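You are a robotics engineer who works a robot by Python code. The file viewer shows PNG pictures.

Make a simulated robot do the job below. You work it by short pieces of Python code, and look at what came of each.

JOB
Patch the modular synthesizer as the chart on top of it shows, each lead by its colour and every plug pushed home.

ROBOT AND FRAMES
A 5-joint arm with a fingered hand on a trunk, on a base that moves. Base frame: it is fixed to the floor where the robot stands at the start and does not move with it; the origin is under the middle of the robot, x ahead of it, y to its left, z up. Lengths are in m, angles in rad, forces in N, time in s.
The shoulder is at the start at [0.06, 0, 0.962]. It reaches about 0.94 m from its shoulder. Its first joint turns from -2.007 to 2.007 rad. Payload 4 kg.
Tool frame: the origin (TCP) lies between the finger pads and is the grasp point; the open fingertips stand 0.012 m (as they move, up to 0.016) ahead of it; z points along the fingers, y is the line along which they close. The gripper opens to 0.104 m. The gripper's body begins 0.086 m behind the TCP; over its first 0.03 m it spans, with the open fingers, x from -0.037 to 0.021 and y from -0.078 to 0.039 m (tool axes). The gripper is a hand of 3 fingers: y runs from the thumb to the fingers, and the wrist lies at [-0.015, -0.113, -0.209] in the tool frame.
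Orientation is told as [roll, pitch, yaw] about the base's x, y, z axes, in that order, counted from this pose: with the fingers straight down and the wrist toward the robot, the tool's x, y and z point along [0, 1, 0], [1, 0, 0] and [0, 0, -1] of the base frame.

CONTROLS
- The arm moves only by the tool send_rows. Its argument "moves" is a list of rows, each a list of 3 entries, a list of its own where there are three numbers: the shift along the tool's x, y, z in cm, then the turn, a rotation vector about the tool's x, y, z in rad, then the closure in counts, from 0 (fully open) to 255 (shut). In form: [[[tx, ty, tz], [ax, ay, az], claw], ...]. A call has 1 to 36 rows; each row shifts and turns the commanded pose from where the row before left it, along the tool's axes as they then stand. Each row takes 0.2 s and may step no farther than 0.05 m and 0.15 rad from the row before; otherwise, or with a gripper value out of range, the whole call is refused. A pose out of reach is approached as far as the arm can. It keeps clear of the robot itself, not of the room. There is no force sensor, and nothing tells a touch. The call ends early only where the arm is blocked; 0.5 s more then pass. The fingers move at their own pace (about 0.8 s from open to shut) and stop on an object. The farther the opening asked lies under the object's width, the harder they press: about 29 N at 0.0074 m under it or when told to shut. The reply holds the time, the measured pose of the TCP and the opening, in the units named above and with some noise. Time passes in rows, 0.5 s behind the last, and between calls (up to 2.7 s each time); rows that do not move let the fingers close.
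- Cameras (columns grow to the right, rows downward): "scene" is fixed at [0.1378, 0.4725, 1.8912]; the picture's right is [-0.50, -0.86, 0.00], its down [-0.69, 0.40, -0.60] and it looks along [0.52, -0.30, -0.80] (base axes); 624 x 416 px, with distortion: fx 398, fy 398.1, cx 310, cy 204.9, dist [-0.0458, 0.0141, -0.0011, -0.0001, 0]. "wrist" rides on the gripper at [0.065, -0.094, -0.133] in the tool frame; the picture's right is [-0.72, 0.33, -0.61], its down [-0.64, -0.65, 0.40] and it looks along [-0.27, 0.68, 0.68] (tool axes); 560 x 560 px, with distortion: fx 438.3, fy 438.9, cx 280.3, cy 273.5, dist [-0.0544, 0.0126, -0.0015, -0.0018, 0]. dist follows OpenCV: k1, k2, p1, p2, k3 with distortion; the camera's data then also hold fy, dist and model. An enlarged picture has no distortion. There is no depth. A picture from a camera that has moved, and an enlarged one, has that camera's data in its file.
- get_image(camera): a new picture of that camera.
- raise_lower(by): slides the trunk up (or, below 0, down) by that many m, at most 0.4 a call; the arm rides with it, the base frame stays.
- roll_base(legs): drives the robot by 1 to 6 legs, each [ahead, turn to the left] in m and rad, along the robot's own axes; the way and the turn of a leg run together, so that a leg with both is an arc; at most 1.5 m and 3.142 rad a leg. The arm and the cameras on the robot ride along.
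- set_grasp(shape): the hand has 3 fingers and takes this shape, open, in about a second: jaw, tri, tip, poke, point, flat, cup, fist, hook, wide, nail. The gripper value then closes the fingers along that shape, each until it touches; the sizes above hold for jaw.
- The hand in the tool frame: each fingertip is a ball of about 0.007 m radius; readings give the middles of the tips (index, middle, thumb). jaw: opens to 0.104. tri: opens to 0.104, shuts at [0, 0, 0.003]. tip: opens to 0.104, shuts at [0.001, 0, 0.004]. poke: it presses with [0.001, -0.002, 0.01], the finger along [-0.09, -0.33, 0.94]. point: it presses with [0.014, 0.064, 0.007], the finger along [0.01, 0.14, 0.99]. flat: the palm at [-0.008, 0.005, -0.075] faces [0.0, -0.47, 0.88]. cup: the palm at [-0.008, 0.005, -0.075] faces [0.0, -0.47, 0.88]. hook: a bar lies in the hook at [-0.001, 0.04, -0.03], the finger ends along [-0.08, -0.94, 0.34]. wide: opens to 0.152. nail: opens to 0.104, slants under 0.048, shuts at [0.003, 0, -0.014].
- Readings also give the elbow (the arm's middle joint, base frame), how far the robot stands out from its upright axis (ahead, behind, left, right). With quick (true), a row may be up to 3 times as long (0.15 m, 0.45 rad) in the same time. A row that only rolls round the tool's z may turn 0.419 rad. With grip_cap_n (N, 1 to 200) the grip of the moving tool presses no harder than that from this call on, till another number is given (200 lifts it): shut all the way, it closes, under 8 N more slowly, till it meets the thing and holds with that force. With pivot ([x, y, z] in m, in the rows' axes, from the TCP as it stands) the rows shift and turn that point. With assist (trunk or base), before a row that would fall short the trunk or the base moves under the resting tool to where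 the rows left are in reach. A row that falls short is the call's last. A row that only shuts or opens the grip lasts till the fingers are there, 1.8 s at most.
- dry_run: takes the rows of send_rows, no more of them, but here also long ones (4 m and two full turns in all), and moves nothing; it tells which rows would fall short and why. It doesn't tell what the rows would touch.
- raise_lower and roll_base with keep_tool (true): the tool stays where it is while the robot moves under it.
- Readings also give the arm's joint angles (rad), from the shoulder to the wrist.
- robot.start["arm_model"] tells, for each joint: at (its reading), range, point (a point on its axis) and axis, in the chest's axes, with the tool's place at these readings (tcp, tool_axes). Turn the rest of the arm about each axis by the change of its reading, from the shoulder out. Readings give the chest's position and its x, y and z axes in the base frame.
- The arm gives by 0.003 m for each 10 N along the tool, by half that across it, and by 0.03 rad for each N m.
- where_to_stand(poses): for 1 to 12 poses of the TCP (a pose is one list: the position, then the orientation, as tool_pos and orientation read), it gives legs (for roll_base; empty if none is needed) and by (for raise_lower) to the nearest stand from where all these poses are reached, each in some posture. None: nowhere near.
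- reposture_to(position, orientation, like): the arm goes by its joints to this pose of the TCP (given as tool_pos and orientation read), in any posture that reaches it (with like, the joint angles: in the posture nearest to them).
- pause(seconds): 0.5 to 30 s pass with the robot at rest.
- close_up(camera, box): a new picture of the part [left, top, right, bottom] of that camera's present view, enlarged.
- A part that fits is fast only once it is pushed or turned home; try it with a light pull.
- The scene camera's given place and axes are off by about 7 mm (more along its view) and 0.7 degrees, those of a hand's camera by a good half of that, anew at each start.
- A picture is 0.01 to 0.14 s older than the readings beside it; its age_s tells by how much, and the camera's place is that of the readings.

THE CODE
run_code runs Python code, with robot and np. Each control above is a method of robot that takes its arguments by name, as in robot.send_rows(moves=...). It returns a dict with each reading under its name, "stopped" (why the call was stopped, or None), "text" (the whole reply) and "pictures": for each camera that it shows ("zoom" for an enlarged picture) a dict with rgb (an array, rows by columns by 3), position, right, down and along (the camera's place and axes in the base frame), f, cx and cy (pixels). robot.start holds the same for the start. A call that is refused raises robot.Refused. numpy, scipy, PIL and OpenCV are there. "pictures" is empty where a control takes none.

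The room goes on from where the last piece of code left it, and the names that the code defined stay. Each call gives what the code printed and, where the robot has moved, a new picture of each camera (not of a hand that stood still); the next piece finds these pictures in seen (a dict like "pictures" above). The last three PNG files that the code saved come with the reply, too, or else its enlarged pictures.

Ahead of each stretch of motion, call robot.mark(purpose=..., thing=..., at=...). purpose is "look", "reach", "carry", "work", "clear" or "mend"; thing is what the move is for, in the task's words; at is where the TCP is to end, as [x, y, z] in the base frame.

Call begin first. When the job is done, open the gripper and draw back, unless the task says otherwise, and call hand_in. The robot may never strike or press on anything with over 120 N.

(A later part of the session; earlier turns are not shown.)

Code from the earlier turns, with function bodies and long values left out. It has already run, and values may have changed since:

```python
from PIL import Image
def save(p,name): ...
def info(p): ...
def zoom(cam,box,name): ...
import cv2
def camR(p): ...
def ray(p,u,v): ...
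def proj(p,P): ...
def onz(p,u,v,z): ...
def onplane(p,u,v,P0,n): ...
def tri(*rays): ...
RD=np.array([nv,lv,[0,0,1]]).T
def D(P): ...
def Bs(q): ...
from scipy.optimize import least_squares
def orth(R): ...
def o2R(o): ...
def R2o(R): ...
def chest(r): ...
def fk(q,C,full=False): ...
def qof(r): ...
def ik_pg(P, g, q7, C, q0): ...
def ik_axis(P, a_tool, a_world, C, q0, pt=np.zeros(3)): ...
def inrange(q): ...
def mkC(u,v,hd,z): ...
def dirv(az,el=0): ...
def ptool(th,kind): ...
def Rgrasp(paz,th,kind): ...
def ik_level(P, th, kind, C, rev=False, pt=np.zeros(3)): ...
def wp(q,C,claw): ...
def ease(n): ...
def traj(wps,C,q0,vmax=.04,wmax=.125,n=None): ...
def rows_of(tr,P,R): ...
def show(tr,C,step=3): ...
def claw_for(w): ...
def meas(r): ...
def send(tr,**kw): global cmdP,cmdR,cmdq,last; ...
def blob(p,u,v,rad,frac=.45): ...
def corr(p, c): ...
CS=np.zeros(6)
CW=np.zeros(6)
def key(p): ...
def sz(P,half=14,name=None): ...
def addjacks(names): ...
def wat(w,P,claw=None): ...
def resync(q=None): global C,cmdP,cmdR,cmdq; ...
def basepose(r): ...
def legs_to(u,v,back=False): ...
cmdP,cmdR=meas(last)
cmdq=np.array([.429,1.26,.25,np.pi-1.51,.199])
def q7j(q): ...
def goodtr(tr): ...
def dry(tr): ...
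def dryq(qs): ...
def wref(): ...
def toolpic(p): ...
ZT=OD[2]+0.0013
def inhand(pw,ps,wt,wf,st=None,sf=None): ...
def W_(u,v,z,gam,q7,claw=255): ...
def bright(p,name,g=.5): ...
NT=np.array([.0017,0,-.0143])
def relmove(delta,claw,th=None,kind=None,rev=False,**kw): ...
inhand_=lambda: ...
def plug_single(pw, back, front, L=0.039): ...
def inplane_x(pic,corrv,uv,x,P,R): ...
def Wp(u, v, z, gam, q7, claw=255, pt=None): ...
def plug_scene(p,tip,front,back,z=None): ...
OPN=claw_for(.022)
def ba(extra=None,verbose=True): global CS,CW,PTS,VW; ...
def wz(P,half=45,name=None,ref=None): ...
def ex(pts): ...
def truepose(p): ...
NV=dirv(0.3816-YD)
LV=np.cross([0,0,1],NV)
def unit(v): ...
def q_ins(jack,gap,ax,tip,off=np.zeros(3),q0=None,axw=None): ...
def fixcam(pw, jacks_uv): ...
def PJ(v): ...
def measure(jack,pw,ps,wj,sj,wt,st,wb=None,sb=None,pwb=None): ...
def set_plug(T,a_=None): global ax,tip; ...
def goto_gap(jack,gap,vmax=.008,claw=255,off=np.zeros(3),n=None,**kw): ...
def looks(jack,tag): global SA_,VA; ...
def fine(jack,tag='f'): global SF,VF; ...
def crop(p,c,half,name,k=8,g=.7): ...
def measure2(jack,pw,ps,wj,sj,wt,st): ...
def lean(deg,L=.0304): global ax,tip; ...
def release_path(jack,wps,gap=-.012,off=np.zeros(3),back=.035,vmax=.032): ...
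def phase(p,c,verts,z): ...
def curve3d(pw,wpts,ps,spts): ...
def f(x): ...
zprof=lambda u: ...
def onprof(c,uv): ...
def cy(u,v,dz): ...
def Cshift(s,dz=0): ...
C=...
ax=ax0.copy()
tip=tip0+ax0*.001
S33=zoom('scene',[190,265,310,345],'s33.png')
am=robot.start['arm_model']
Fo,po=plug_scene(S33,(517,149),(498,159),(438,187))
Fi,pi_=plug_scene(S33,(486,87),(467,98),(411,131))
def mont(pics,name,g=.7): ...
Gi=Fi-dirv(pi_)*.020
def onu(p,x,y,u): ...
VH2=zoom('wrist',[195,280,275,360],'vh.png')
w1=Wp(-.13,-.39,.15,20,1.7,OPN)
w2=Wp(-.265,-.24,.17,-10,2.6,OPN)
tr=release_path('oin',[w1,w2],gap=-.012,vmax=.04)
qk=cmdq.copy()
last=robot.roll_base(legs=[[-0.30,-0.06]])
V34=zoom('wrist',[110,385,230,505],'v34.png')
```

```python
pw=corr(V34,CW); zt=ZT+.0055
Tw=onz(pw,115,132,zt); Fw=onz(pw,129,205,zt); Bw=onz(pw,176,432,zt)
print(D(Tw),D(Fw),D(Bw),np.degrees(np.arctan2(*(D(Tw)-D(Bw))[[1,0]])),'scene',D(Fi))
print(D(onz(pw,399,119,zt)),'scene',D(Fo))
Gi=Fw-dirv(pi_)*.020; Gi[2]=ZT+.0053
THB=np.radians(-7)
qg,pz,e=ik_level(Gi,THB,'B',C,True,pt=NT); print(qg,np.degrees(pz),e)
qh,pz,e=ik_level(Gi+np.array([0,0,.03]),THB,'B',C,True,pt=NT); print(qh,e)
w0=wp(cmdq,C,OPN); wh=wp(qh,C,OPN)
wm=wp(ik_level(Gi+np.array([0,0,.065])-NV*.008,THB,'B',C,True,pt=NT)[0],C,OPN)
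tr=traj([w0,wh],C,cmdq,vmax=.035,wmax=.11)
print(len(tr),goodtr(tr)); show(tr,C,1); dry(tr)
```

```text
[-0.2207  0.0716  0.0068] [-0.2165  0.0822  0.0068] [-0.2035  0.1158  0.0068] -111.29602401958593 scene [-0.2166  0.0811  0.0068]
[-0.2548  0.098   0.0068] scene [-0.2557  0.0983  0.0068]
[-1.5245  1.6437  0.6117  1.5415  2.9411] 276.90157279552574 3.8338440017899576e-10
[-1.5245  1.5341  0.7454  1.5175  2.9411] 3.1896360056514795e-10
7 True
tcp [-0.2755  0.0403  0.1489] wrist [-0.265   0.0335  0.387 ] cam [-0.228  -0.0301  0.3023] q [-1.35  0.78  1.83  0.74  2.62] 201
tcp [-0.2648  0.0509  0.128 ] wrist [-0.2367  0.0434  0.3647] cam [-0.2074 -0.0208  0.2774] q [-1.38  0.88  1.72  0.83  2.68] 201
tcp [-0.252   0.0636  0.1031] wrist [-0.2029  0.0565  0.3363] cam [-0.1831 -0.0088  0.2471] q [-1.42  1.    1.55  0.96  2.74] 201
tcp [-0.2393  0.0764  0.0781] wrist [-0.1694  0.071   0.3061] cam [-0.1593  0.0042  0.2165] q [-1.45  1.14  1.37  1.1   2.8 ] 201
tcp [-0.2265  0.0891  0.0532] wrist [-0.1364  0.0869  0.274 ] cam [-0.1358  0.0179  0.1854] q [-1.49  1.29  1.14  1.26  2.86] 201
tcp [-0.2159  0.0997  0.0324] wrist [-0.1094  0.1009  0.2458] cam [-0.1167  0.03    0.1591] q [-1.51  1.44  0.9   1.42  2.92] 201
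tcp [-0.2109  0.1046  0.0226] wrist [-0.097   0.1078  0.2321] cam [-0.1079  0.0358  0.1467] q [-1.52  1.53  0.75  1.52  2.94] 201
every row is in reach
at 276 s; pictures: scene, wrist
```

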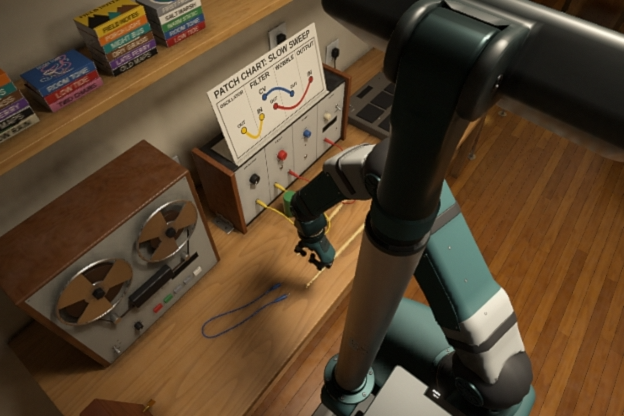

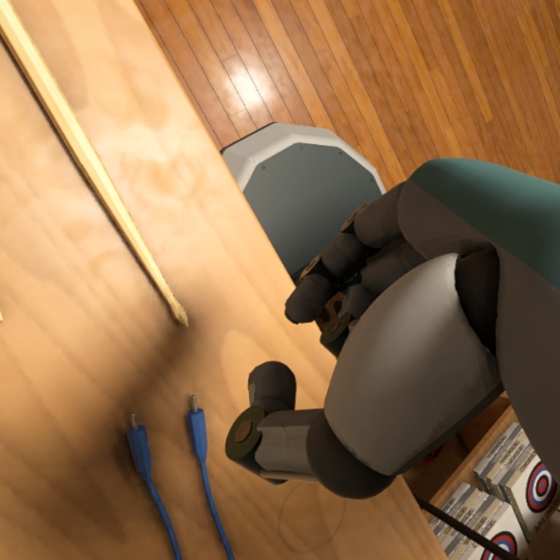

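```python
TA=np.array(am['tool_axes']); 
print('pitch joint in tool',(TA@(np.array(am['point'][5])-np.array(am['tcp']))).round(3),(TA.T@(np.array(am['point'][5])-np.array(am['tcp']))).round(3))
robot.mark(purpose='reach',thing='blue plug for WOBBLE OUT',at=[float(x) for x in fk(qg,C)[0]])
send(tr)
V35=wz(Gi,70,'v35.png'); bright(V35,'v35.png',.7)
S35=sz(Gi,16,'s35.png')
```

```text
pitch joint in tool [-0.015 -0.113 -0.209] [-0.015 -0.113 -0.209]
stopped None t 278.4 tcp [-0.2126  0.1037  0.0212] err mm [-1.7 -0.9 -1.4] rot [-0.003  0.001  0.002] open 0.0224
at 278 s; pictures: scene, wrist, v35.png, s35.png
```

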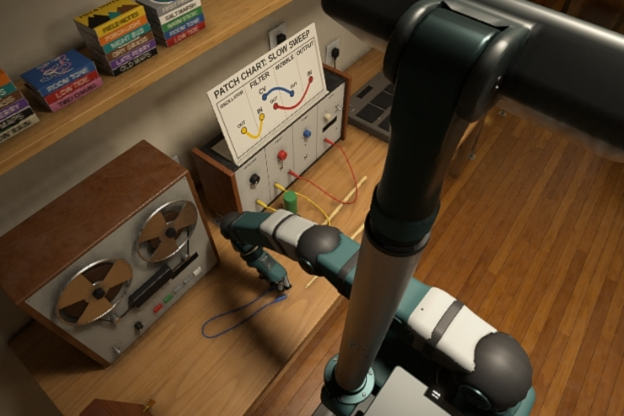

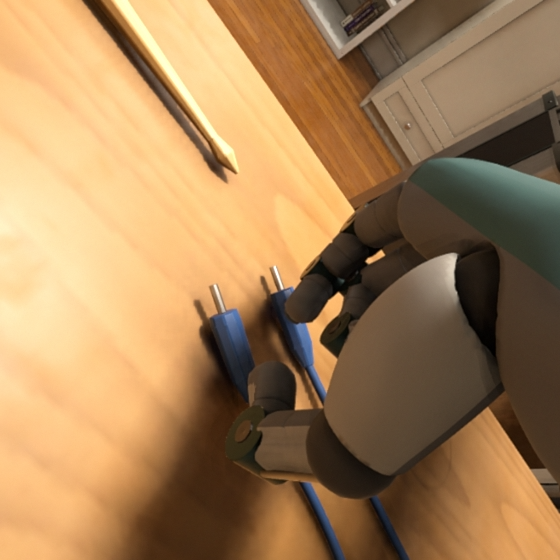

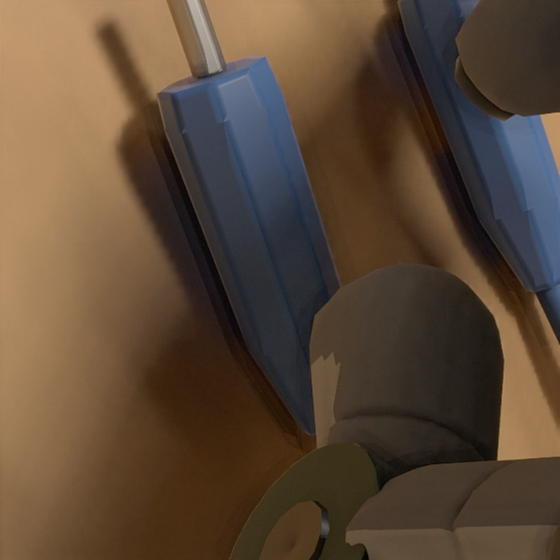

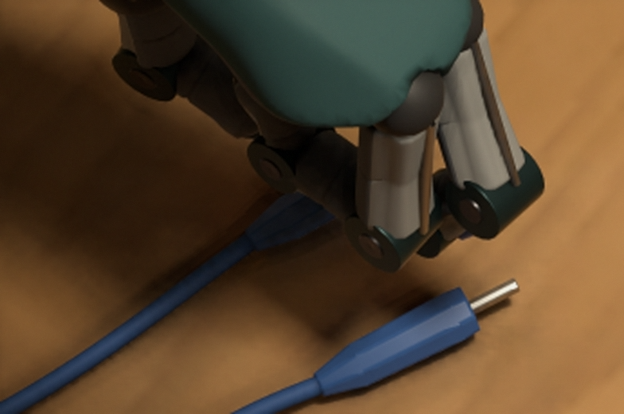

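```python
pw=corr(V35,CW); p4=corr(V34,CW); p3=corr(S33,CS)
F1=onz(pw,211,73,zt); print('wrist on z',D(F1))
X,ms=tri(ray(pw,211,73),ray(p4,129,205)); print('two wrist views',D(X),ms)
X,ms=tri(ray(pw,211,73),ray(p3,467,98)); print('wrist+scene',D(X),ms)
Pt,Rt=toolpic(V35)
print('measured pinch',D(Pt+Rt@NT),'cmd',D(cmdP+cmdR@NT),'Gi',D(Gi))
print('y dir',(RD.T@Rt[:,1]).round(2), 'tips',last['fingertips'])
```

```text
wrist on z [-0.2206  0.0817  0.0068]
two wrist views [-0.2168  0.0802  0.0115] [0.0001, 0.0001]
wrist+scene [-0.2179  0.0813  0.0095] [0.0007, 0.0007]
measured pinch [-0.2116  0.0995  0.0356] cmd [-0.2105  0.1012  0.0366] Gi [-0.2105  0.1012  0.0066]
y dir [-0.99 -0.12  0.  ] tips [[0.0022, 0.0184, -0.0133], [-0.0088, -0.0044, -0.0467], [0.0027, -0.019, -0.0157]]
at 278 s; pictures: none, as the robot has not moved
```

```python
V36=zoom('wrist',[195,250,335,390],'v36.png'); bright(V36,'v36.png',.7)
```

```text
at 278 s; pictures: v36.png
```

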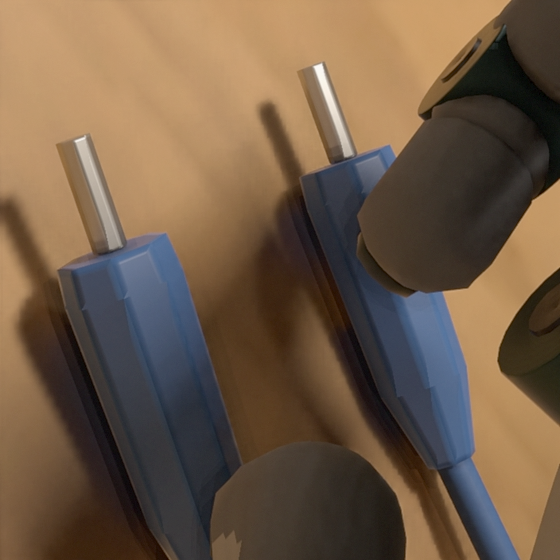

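```python
pw=corr(V36,CW)
pts_s=[(486,87),(467,98),(517,149),(498,159),(438,187)]
pts_w=[(73,140),(111,251),(311,67),(345,160),(451,463)]
pts_4=[(115,132),(129,205),(389,50),(399,119),(427,350)]
Ps=[onz(p3,*a,zt) for a in pts_s]
for a,b,c in zip(pts_s,pts_w,pts_4):
    print(D(onz(p3,*a,zt)),D(onz(pw,*b,zt)),D(onz(p4,*c,zt)),D(tri(ray(pw,*b),ray(p4,*c))[0]))
def res(t):
    r=[]
    for P_,b in zip(Ps,pts_w):
        o,d=ray(pw,*b); r+=list(np.cross(P_+t-o,d))
    return r
s_=least_squares(res,np.zeros(3)); print('scene points appear shifted by (desk axes, mm)',(RD.T@s_.x*1000).round(1),np.abs(s_.fun).max())
# size check: outer plug tip->tail 0.051
for dz in (0,.002,.004,.006):
    print(dz,np.linalg.norm(onz(pw,311,67,zt+dz)-onz(pw,451,463,zt+dz)).round(4),np.linalg.norm(onz(pw,111,251,zt+dz)-onz(pw,345,160,zt+dz)).round(4))
print(np.linalg.norm(Ps[1]-Ps[3]),np.linalg.norm(Ps[2]-Ps[4]))
```

```text
[-0.2206  0.0688  0.0068] [-0.2261  0.0711  0.0068] [-0.2207  0.0716  0.0068] [-0.221   0.0695  0.0127]
[-0.2166  0.0811  0.0068] [-0.2204  0.0818  0.0068] [-0.2165  0.0822  0.0068] [-0.2168  0.0803  0.0113]
[-0.2602  0.0868  0.0068] [-0.2624  0.0875  0.0068] [-0.2593  0.0877  0.0068] [-0.2591  0.0864  0.0098]
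[-0.2557  0.0983  0.0068] [-0.2569  0.0981  0.0068] [-0.2548  0.098   0.0068] [-0.2546  0.0971  0.0088]
[-0.2405  0.1326  0.0068] [-0.2388  0.1313  0.0068] [-0.2388  0.1324  0.0068] [-0.2389  0.1318  0.0069]
scene points appear shifted by (desk axes, mm) [-7.1  2.8 -5. ] 0.0025338431672838335
0 0.0497 0.04
0.002 0.049 0.0394
0.004 0.0482 0.0388
0.006 0.0475 0.0382
0.04274482709296933 0.04980483474689263
at 278 s; pictures: none, as the robot has not moved
```

```python
Gi=Bs([-.2107,.0996,0]); Gi[2]=ZT+.0055
d=Gi-(Pt+Rt@NT); print(d.round(4))
tr=relmove(d,OPN,THB,'B',True,vmax=.011)
print(len(tr),goodtr(tr),tr[-1][3])
send(tr)
V37=wz(Gi,70,'v37.png'); bright(V37,'v37.png',.6)
S37=sz(Gi,16,'s37.png')
```

```text
[ 0.0008  0.0005 -0.0288]
4 True [-1.5249  1.6446  0.6059  1.5465  2.9411]
stopped None t 279.4 tcp [-0.21    0.1035 -0.006 ] err mm [-0.1 -1.3  0.2] rot [-0.002  0.     0.002] open 0.023
at 279 s; pictures: scene, wrist, v37.png, s37.png
```

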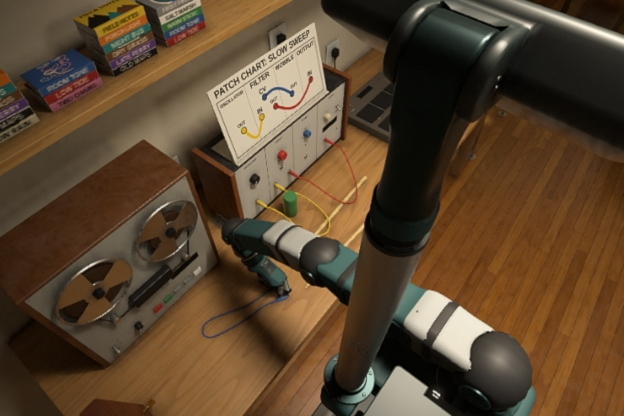

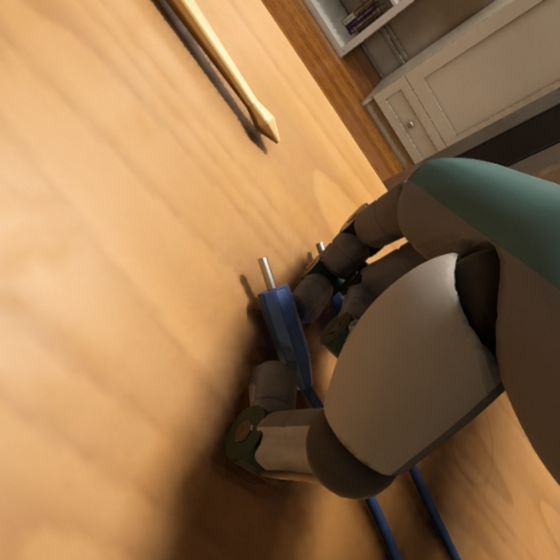

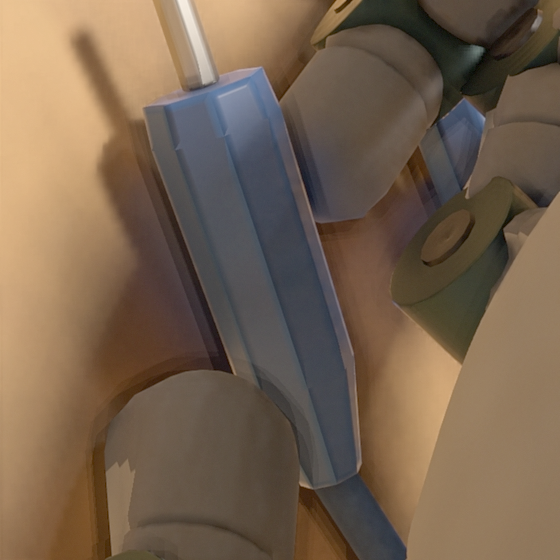

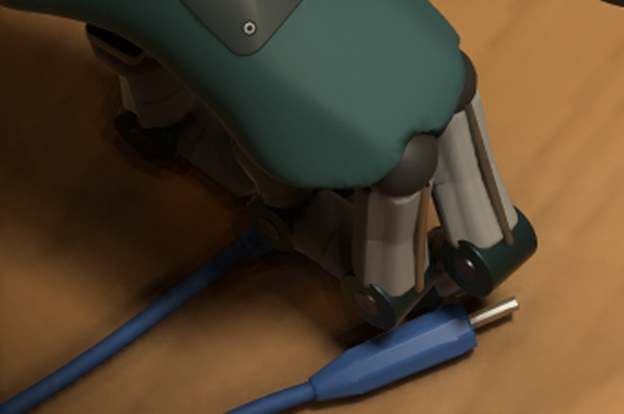

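```python
send([(cmdP,cmdR,255,cmdq)]*2,grip_cap_n=5)
print(last['fingertips'])
V38=wz(Gi,70,'v38.png'); bright(V38,'v38.png',.6)
S38=sz(Gi,16,'s38.png')
```

```text
stopped None t 280.3 tcp [-0.2093  0.1028 -0.0058] err mm [ 0.6 -2.   0.4] rot [-0.001  0.     0.002] open 0.0115
[[0.0034, 0.0122, -0.014], [-0.0088, -0.0044, -0.0467], [0.0024, -0.0139, -0.0145]]
at 281 s; pictures: scene, wrist, v38.png, s38.png
```

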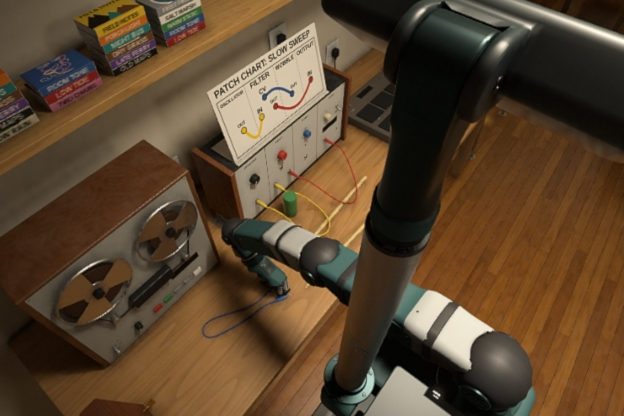

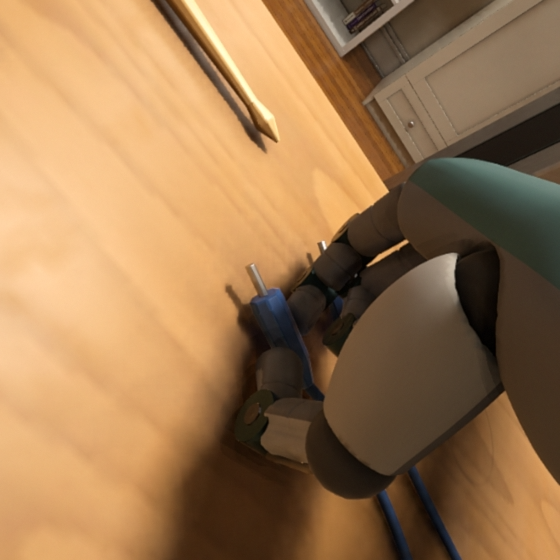

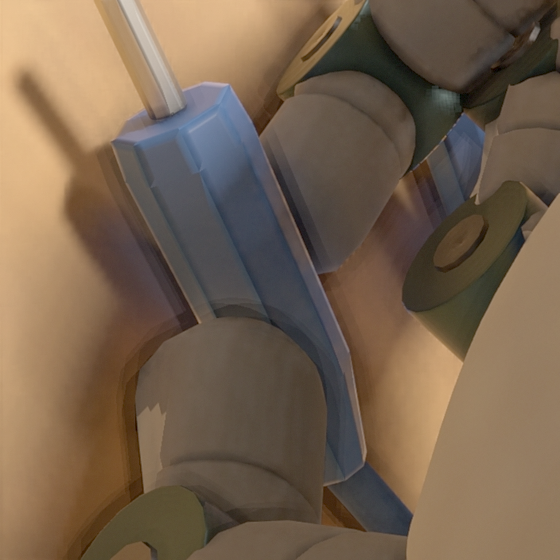

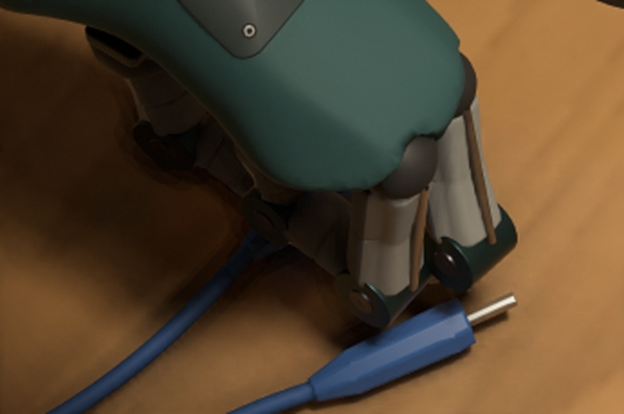

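```python
tr=relmove(np.array([0,0,.04])+LV*.008-NV*.004,255,THB,'B',True,vmax=.014)
print(len(tr),goodtr(tr))
robot.mark(purpose='carry',thing='blue lead to WOBBLE OUT',at=[float(x) for x in Bs([-.255,.13,.66])])
send([(cmdP,cmdR,255,cmdq)]*2+list(tr),grip_cap_n=11)
print(last['fingertips'])
V39=zoom('wrist',[205,250,365,410],'v39.png'); bright(V39,'v39.png',.6)
S39=sz(Gi+np.array([0,0,.03]),22,'s39.png')
```

```text
4 True
stopped None t 282.5 tcp [-0.2125  0.1113  0.0335] err mm [ 1.7 -1.4 -0.3] rot [0.002 0.003 0.006] open 0.0076
[[0.0038, 0.0095, -0.0146], [-0.0087, -0.0025, -0.0578], [0.0023, -0.0119, -0.0166]]
at 283 s; pictures: scene, wrist, v39.png, s39.png
```

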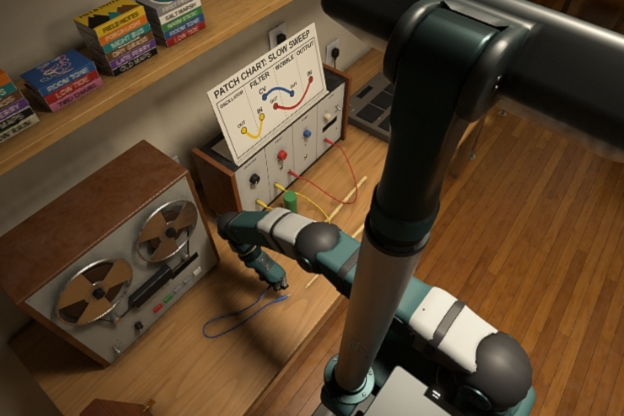

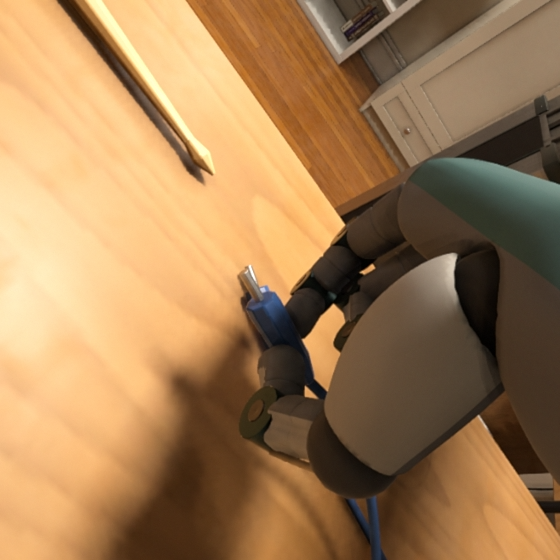

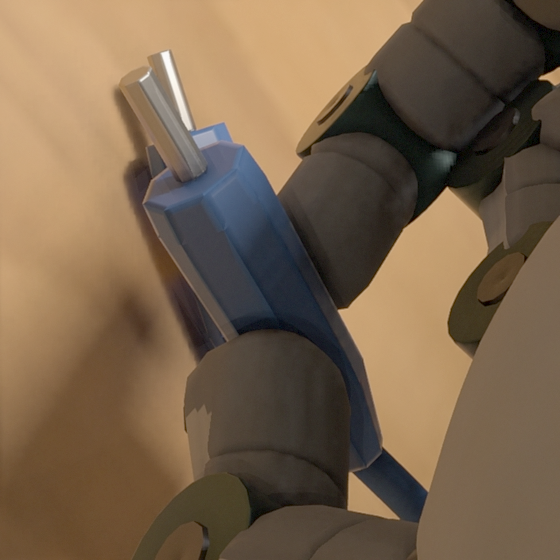

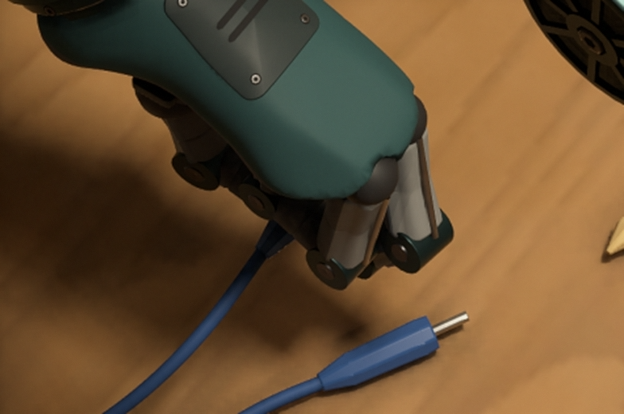

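```python
def plug_in_tool(p,pt,pf,pb,L=(.012,.0503),verbose=True):
    pw=corr(p,CW); Pt,Rt=toolpic(p)
    rs=[ray(pw,*x) for x in (pt,pf,pb)]
    rs=[(Rt.T@(o-Pt),Rt.T@d) for o,d in rs]
    mid=0.5*(np.array(last['fingertips'][0])+np.array(last['fingertips'][2]))
    def f(x):
        T=x[:3]; a=unit(x[3:]); r=[]
        for (o,d),l in zip(rs,(0,)+L): r+=list(np.cross(T-a*l-o,d)/.0003)
        r+=list(np.cross(mid-T,a)/.0015); r.append((np.linalg.norm(x[3:])-1)*10); r.append(a[1]/.2)
        return r
    s=least_squares(f,np.r_[.03,0,-.014,1,0,0]); T=s.x[:3]; a=unit(s.x[3:])
    al=(T-mid)@a
    if verbose: print('tip',T.round(4),'axis',a.round(3),'theta',np.degrees(np.arctan2(a[2],a[0])).round(1),'pinch behind shoulder',round(al-.012,4),'off',(T-a*al-mid).round(4),'cost',round(s.cost,2))
    return T,a
plug_in_tool(V39,(137,77),(196,172),(365,462))
ws=[wp(cmdq,C,255),Wp(-.235,.15,.20,-8,2.6),Wp(-.25,.16,.42,35,2.1),Wp(-.255,.125,.65,72,1.7)]
tr=traj(ws,C,cmdq,vmax=.038,wmax=.12)
print(len(tr),goodtr(tr)); show(tr,C,2); dry(tr)
for t in tr[::4]+[tr[-1]]:
    print('tail dir for theta -30',(RD.T@(t[1]@np.array([-.87,0,.5]))).round(2))
```

```text
tip [ 0.0332  0.003  -0.0234] axis [ 0.949  0.152 -0.276] theta -16.2 pinch behind shoulder 0.0194 off [ 0.0003 -0.0006  0.0009] cost 1.34
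WARN 2.261338711347063e-13 [-1.5256 -0.3191  2.3349  0.0139  1.7873]
WARN 7.079665548793738e-14 [-1.5113 -0.3506  2.3212 -0.0145  1.7427]
WARN 4.176637770298237e-15 [-1.5013 -0.3685  2.3089 -0.0341  1.7128]
WARN 1.6251925887195277e-09 [-1.497  -0.3753  2.3029 -0.0427  1.7   ]
23 False
tcp [-0.2149  0.115   0.0401] wrist [-0.1056  0.1199  0.252 ] cam [-0.1125  0.0483  0.1658] q [-1.54  1.44  0.89  1.45  2.93] 255
tcp [-0.2193  0.1281  0.0756] wrist [-0.1365  0.1321  0.2993] cam [-0.127   0.0643  0.2104] q [-1.56  1.22  1.2   1.24  2.85] 255
tcp [-0.2252  0.1448  0.1283] wrist [-0.1831  0.1454  0.3631] cam [-0.1495  0.0849  0.2748] q [-1.59  0.97  1.51  1.    2.73] 255
tcp [-0.2301  0.1557  0.1842] wrist [-0.2319  0.1505  0.4226] cam [-0.175   0.0991  0.3407] q [-1.6   0.74  1.76  0.79  2.61] 255
tcp [-0.2342  0.1608  0.2405] wrist [-0.2803  0.1492  0.4742] cam [-0.2027  0.1075  0.4046] q [-1.6   0.53  1.95  0.62  2.48] 255
tcp [-0.2378  0.1649  0.2962] wrist [-0.3259  0.1471  0.5171] cam [-0.2319  0.1158  0.4645] q [-1.6   0.34  2.11  0.46  2.35] 255
tcp [-0.2404  0.1676  0.3538] wrist [-0.3673  0.1444  0.5544] cam [-0.2618  0.1235  0.5222] q [-1.6   0.17  2.22  0.33  2.22] 255
tcp [-0.2413  0.1685  0.4159] wrist [-0.4027  0.1411  0.5894] cam [-0.2914  0.1304  0.5796] q [-1.59  0.01  2.3   0.22  2.09] 255
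tcp [-0.242   0.1636  0.4843] wrist [-0.4329  0.1351  0.6243] cam [-0.3215  0.1332  0.6377] q [-1.57 -0.15  2.34  0.13  1.97] 255
tcp [-0.2431  0.1519  0.5564] wrist [-0.457   0.1265  0.6588] cam [-0.3504  0.1319  0.6937] q [-1.54 -0.27  2.34  0.05  1.84] 255
tcp [-0.2437  0.1391  0.6184] wrist [-0.4711  0.1188  0.6875] cam [-0.3715  0.1297  0.7382] q [-1.51 -0.35  2.32 -0.01  1.74] 255
tcp [-0.2438  0.133   0.6459] wrist [-0.4753  0.1153  0.7001] cam [-0.3794  0.1287  0.7569] q [-1.5  -0.38  2.3  -0.04  1.7 ] 255
would fall short: row 20, 21, 22 (row 20: joint 2 at its end (1 is at the shoulder); short by 0.007 m and 0.017 rad; the last pose is in reach with the trunk moved by 0.1 m; with assist the robot looks for a place from which the rows are in reach)
tail dir for theta -30 [-0.13  0.92 -0.39]
tail dir for theta -30 [-0.22  0.91 -0.35]
tail dir for theta -30 [-0.31  0.86 -0.41]
tail dir for theta -30 [-0.32  0.76 -0.57]
tail dir for theta -30 [-0.18  0.61 -0.77]
tail dir for theta -30 [ 0.09  0.44 -0.9 ]
tail dir for theta -30 [ 0.15  0.4  -0.91]
at 283 s; pictures: scene, wrist
```

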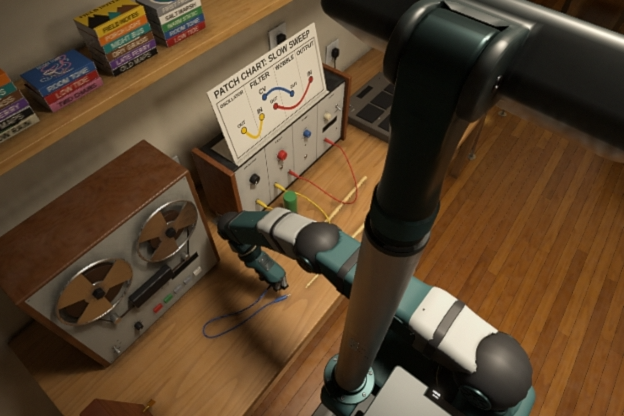

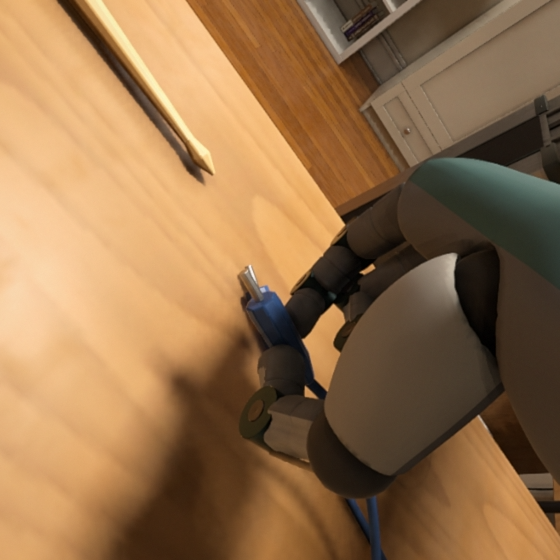

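```python
ws=[wp(cmdq,C,255),Wp(-.23,.15,.20,-10,2.55),Wp(-.235,.16,.42,28,1.95),Wp(-.225,.11,.645,60,1.35)]
tr=traj(ws,C,cmdq,vmax=.038,wmax=.125)
print(len(tr),goodtr(tr)); show(tr,C,2); dry(tr)
for t in tr[::4]+[tr[-1]]:
    print('tail dir',(RD.T@(t[1]@np.array([-.96,0,.28]))).round(2),'y',(RD.T@t[1][:,1]).round(2))
```

```text
22 True
tcp [-0.2164  0.1209  0.0555] wrist [-0.1177  0.1252  0.2726] cam [-0.1175  0.0555  0.1847] q [-1.55  1.34  1.03  1.36  2.89] 255
tcp [-0.2212  0.138   0.1045] wrist [-0.1575  0.1396  0.3343] cam [-0.1347  0.0767  0.2441] q [-1.58  1.09  1.36  1.12  2.76] 255
tcp [-0.2253  0.1528  0.1624] wrist [-0.2033  0.1486  0.3998] cam [-0.1554  0.0961  0.313 ] q [-1.59  0.85  1.63  0.92  2.62] 255
tcp [-0.2267  0.1596  0.2228] wrist [-0.2474  0.1482  0.4601] cam [-0.177   0.1076  0.3827] q [-1.6   0.63  1.83  0.75  2.46] 255
tcp [-0.2276  0.1643  0.2831] wrist [-0.2892  0.1459  0.5127] cam [-0.2003  0.1182  0.45  ] q [-1.59  0.43  1.98  0.61  2.3 ] 255
tcp [-0.2282  0.1675  0.3443] wrist [-0.3275  0.1429  0.5598] cam [-0.2253  0.1288  0.5153] q [-1.59  0.25  2.08  0.5   2.13] 255
tcp [-0.2284  0.1687  0.4081] wrist [-0.3611  0.1392  0.6041] cam [-0.2515  0.1392  0.5794] q [-1.58  0.09  2.15  0.42  1.96] 255
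tcp [-0.2269  0.1627  0.4764] wrist [-0.3889  0.1315  0.6486] cam [-0.2776  0.1447  0.6433] q [-1.56 -0.05  2.17  0.36  1.77] 255
tcp [-0.2229  0.1458  0.5481] wrist [-0.4099  0.1186  0.6935] cam [-0.301   0.1432  0.7051] q [-1.52 -0.17  2.15  0.32  1.58] 255
tcp [-0.2183  0.1264  0.6092] wrist [-0.4222  0.1063  0.7312] cam [-0.3172  0.1395  0.7534] q [-1.48 -0.23  2.1   0.29  1.42] 255
tcp [-0.2161  0.1172  0.6362] wrist [-0.4262  0.1009  0.7479] cam [-0.3233  0.1376  0.7735] q [-1.46 -0.25  2.06  0.28  1.35] 255
every row is in reach
tail dir [-0.15  0.98 -0.15] y [-0.99 -0.15 -0.02]
tail dir [-0.35  0.93 -0.12] y [-0.87 -0.37 -0.33]
tail dir [-0.56  0.79 -0.24] y [-0.54 -0.57 -0.62]
tail dir [-0.65  0.57 -0.5 ] y [-0.09 -0.71 -0.7 ]
tail dir [-0.52  0.28 -0.8 ] y [ 0.33 -0.8  -0.5 ]
tail dir [-0.31  0.01 -0.95] y [ 0.52 -0.84 -0.18]
tail dir [-0.3  -0.01 -0.95] y [ 0.53 -0.84 -0.15]
at 283 s; pictures: scene, wrist
```

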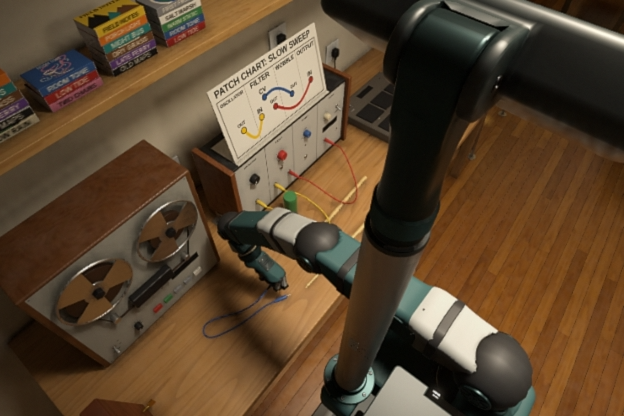

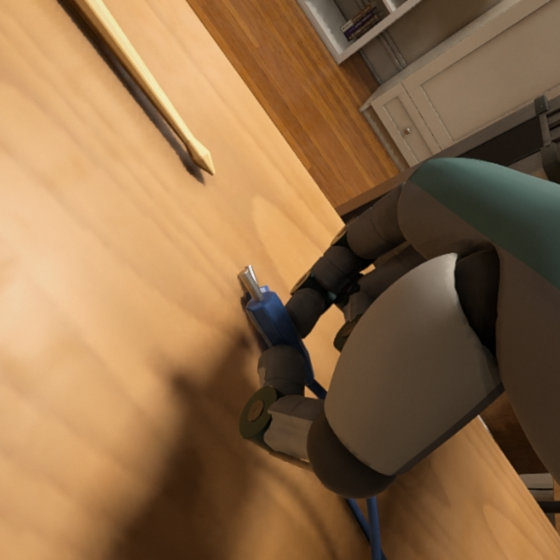

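```python
robot.mark(purpose='carry',thing='blue lead to WOBBLE OUT',at=[float(x) for x in tr[-1][0]])
send(tr)
V40=zoom('wrist',[205,250,365,410],'v40.png'); bright(V40,'v40.png',.6)
S40=zoom('scene',[150,100,400,350],'s40.png')
```

```text
stopped None t 287.6 tcp [-0.2176  0.1161  0.6347] err mm [-1.5 -1.  -1.5] rot [-0.003  0.002  0.001] open 0.0061
at 289 s; pictures: scene, wrist, v40.png, s40.png
```

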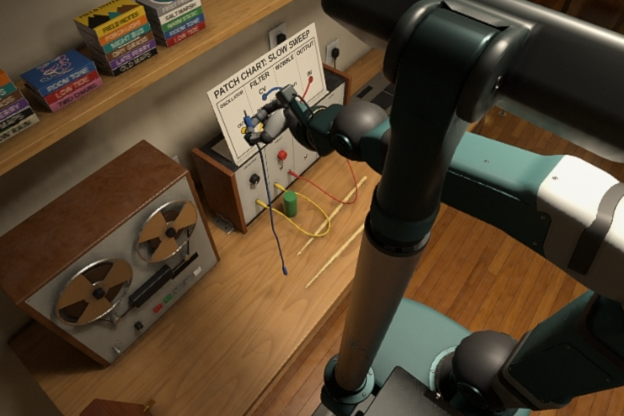

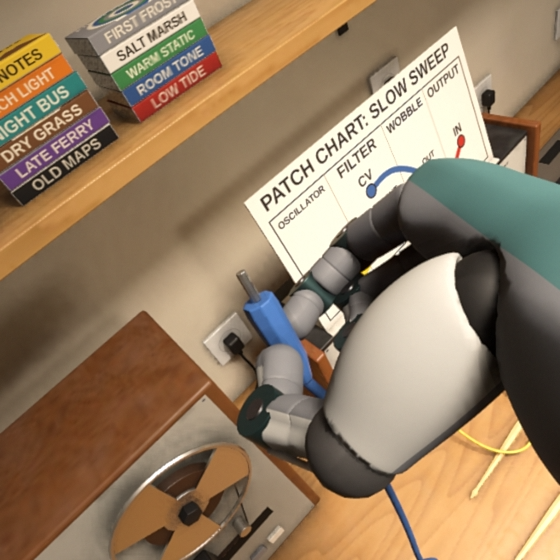

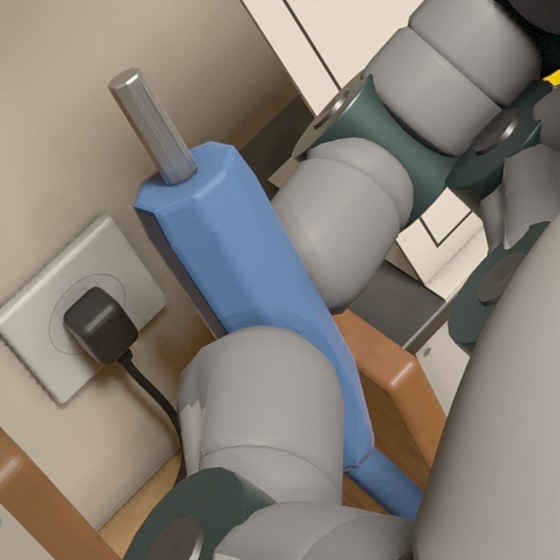

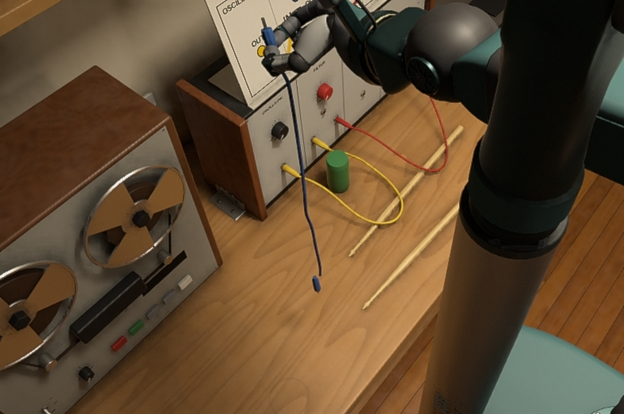

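```python
plug_in_tool(V40,(126,80),(180,170),(358,458))
print('free plug',D(onz(corr(S40,CS),316,284,ZT+.645-.50)),'pinch',D(cmdP+cmdR@NT))
qk=cmdq.copy()
robot.mark(purpose='carry',thing='blue lead to WOBBLE OUT',at=[float(x) for x in cmdP-LV*.26])
last=robot.roll_base(legs=[[0.26,0.03]])
print(last['stopped'],basepose(last))
resync(qk)
print(D(C[0]),D(cmdP+cmdR@NT))
S41=zoom('scene',[220,60,450,290],'s41.png')
```

```text
tip [ 0.0338  0.0032 -0.0217] axis [ 0.954  0.146 -0.263] theta -15.4 pinch behind shoulder 0.0198 off [0.0002 0.     0.0007] cost 3.74
free plug [-0.2396  0.1068  0.1463] pinch [-0.225  0.11   0.645]
None (np.float64(-0.724676710636385), np.float64(-0.06881888307028647), np.float64(-1.5330400389023329))
[-0.7256 -0.0722  0.4585] [-0.2179 -0.1411  0.644 ]
at 292 s; pictures: scene, wrist, s41.png
```

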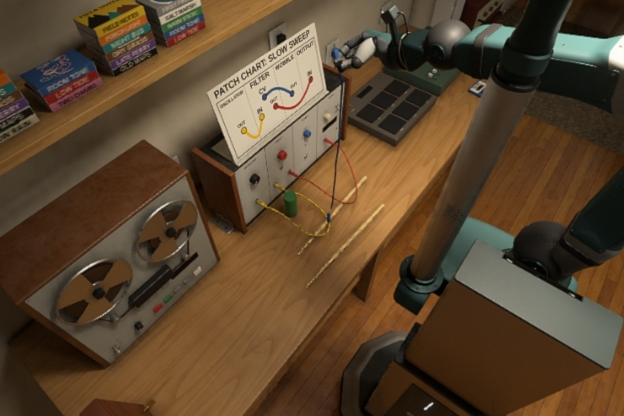

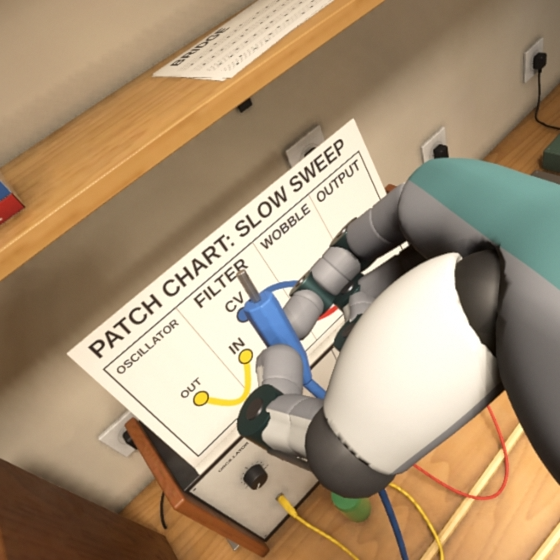

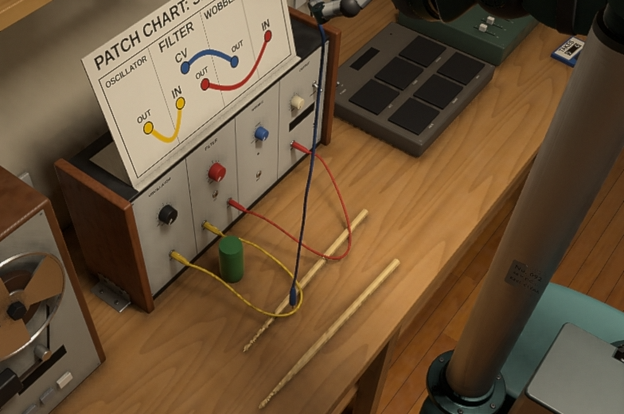

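```python
print('free plug',D(onz(corr(S41,CS),293,296,ZT+.644-.50)))
ws=[wp(cmdq,C,255),Wp(-.195,-.38,.635,60,1.3),Wp(-.075,-.512,.575,60,1.25)]
tr=traj(ws,C,cmdq,n=16)
print(len(tr),goodtr(tr)); show(tr,C,2); dry(tr)
```

```text
free plug [-0.2433 -0.0949  0.1453]
16 True
tcp [-0.2129 -0.1595  0.6352] wrist [-0.4233 -0.1708  0.7469] cam [-0.3196 -0.1363  0.7724] q [-1.41 -0.26  2.07  0.28  1.35] 255
tcp [-0.2164 -0.2179  0.6343] wrist [-0.4265 -0.2054  0.7464] cam [-0.3196 -0.1821  0.7715] q [-1.3  -0.25  2.06  0.28  1.34] 255
tcp [-0.2113 -0.2853  0.632 ] wrist [-0.4182 -0.2478  0.7446] cam [-0.3092 -0.2365  0.7691] q [-1.18 -0.19  2.01  0.27  1.32] 255
tcp [-0.195  -0.3507  0.6281] wrist [-0.397  -0.2936  0.7412] cam [-0.2873 -0.2918  0.765 ] q [-1.08 -0.07  1.91  0.25  1.31] 255
tcp [-0.1652 -0.4104  0.6191] wrist [-0.3628 -0.3406  0.7328] cam [-0.253  -0.3446  0.7558] q [-1.01  0.08  1.76  0.25  1.29] 255
tcp [-0.1245 -0.4601  0.5979] wrist [-0.3195 -0.3839  0.7122] cam [-0.2096 -0.3903  0.7344] q [-0.98  0.27  1.59  0.24  1.27] 255
tcp [-0.0839 -0.4958  0.5757] wrist [-0.2777 -0.4175  0.6905] cam [-0.1677 -0.4241  0.7121] q [-0.97  0.44  1.4   0.25  1.26] 255
tcp [-0.0644 -0.5097  0.5655] wrist [-0.258  -0.4311  0.6805] cam [-0.1479 -0.4375  0.7018] q [-0.97  0.52  1.31  0.27  1.25] 255
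every row is in reach
at 295 s; pictures: scene, wrist
```

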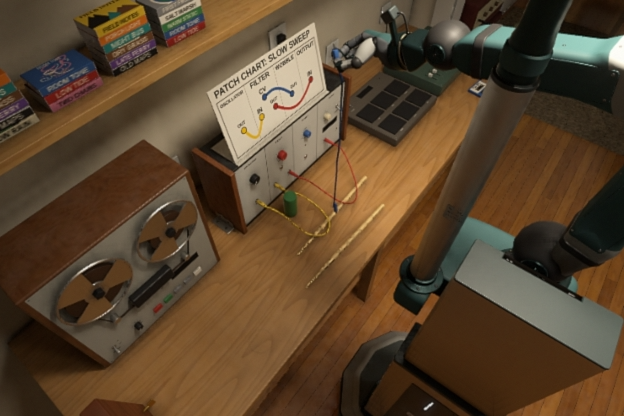

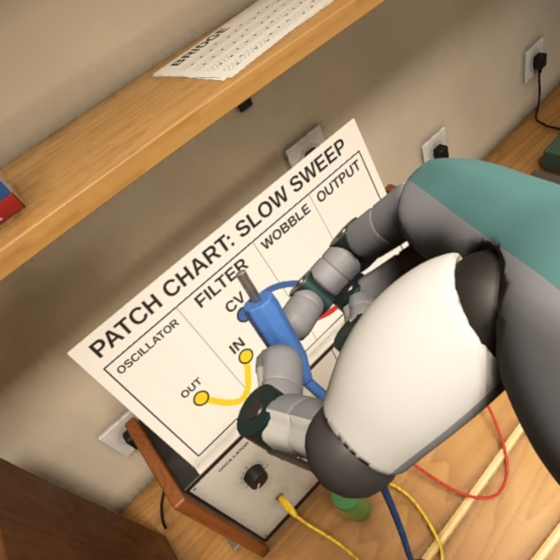

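```python
robot.mark(purpose='carry',thing='blue lead to WOBBLE OUT',at=[float(x) for x in tr[-1][0]])
send(tr)
pics=[]
for i in range(3):
    p=robot.close_up(camera='scene',box=[320,115,410,175])['pictures']['zoom']; pics.append(p)
Image.fromarray(np.vstack([np.asarray(p['rgb']) for p in pics])).save('m1.png')
```

```text
stopped None t 299.2 tcp [-0.0677 -0.5102  0.5639] err mm [-3.4 -0.5 -1.6] rot [-0.007  0.001  0.008] open 0.0061
at 300 s; pictures: scene, wrist, m1.png
```

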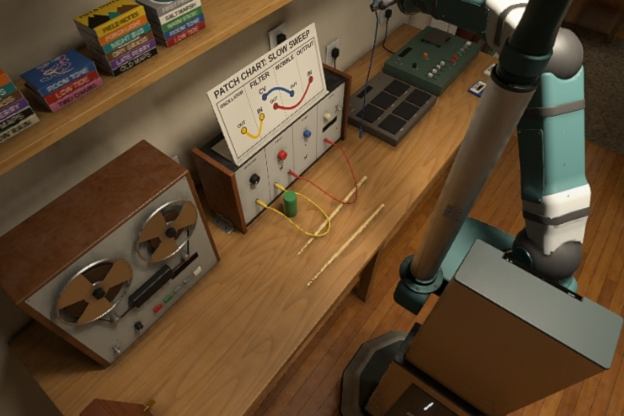

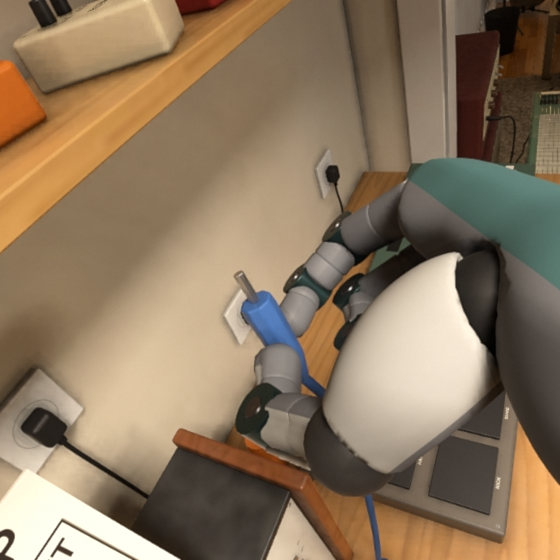

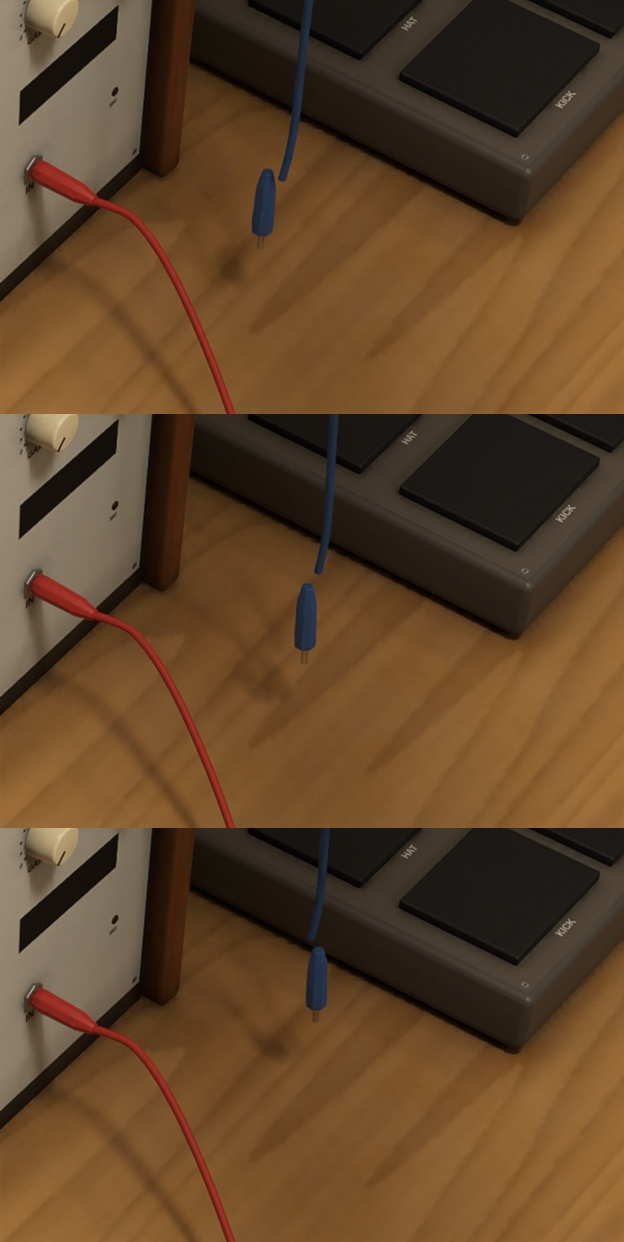

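```python
import time
out=[]
for i in range(16):
    r=robot.close_up(camera='scene',box=[320,115,410,175]); p=r['pictures']['zoom']
    a=np.asarray(p['rgb']).astype(int)
    mk=((a[...,2]-a[...,0])>12)&(a[...,2]>35)
    mk=cv2.morphologyEx(mk.astype(np.uint8),cv2.MORPH_OPEN,np.ones((12,12),np.uint8))
    ys,xs=np.nonzero(mk)
    if len(xs)==0: continue
    X=D(onz(corr(p,CS),xs.mean(),ys.mean(),ZT+.573-.498))
    out.append(X); print(r.get('time',r.get('t')),X.round(3))
out=np.array(out); print(out.mean(0),out.std(0),D(cmdP+cmdR@NT))
```

```text
None [-0.094 -0.493  0.076]
None [-0.107 -0.508  0.076]
None [-0.09  -0.536  0.076]
None [-0.075 -0.527  0.076]
None [-0.09  -0.498  0.076]
None [-0.106 -0.502  0.076]
None [-0.095 -0.529  0.076]
None [-0.076 -0.533  0.076]
None [-0.084 -0.505  0.076]
None [-0.101 -0.498  0.076]
None [-0.101 -0.514  0.076]
None [-0.084 -0.527  0.076]
None [-0.079 -0.516  0.076]
None [-0.09  -0.504  0.076]
None [-0.096 -0.506  0.076]
None [-0.093 -0.513  0.076]
[-0.0913 -0.5131  0.0763] [0.0096 0.0131 0.    ] [-0.075 -0.512  0.575]
at 308 s; pictures: 551_zoom.png, 552_zoom.png, 553_zoom.png
```

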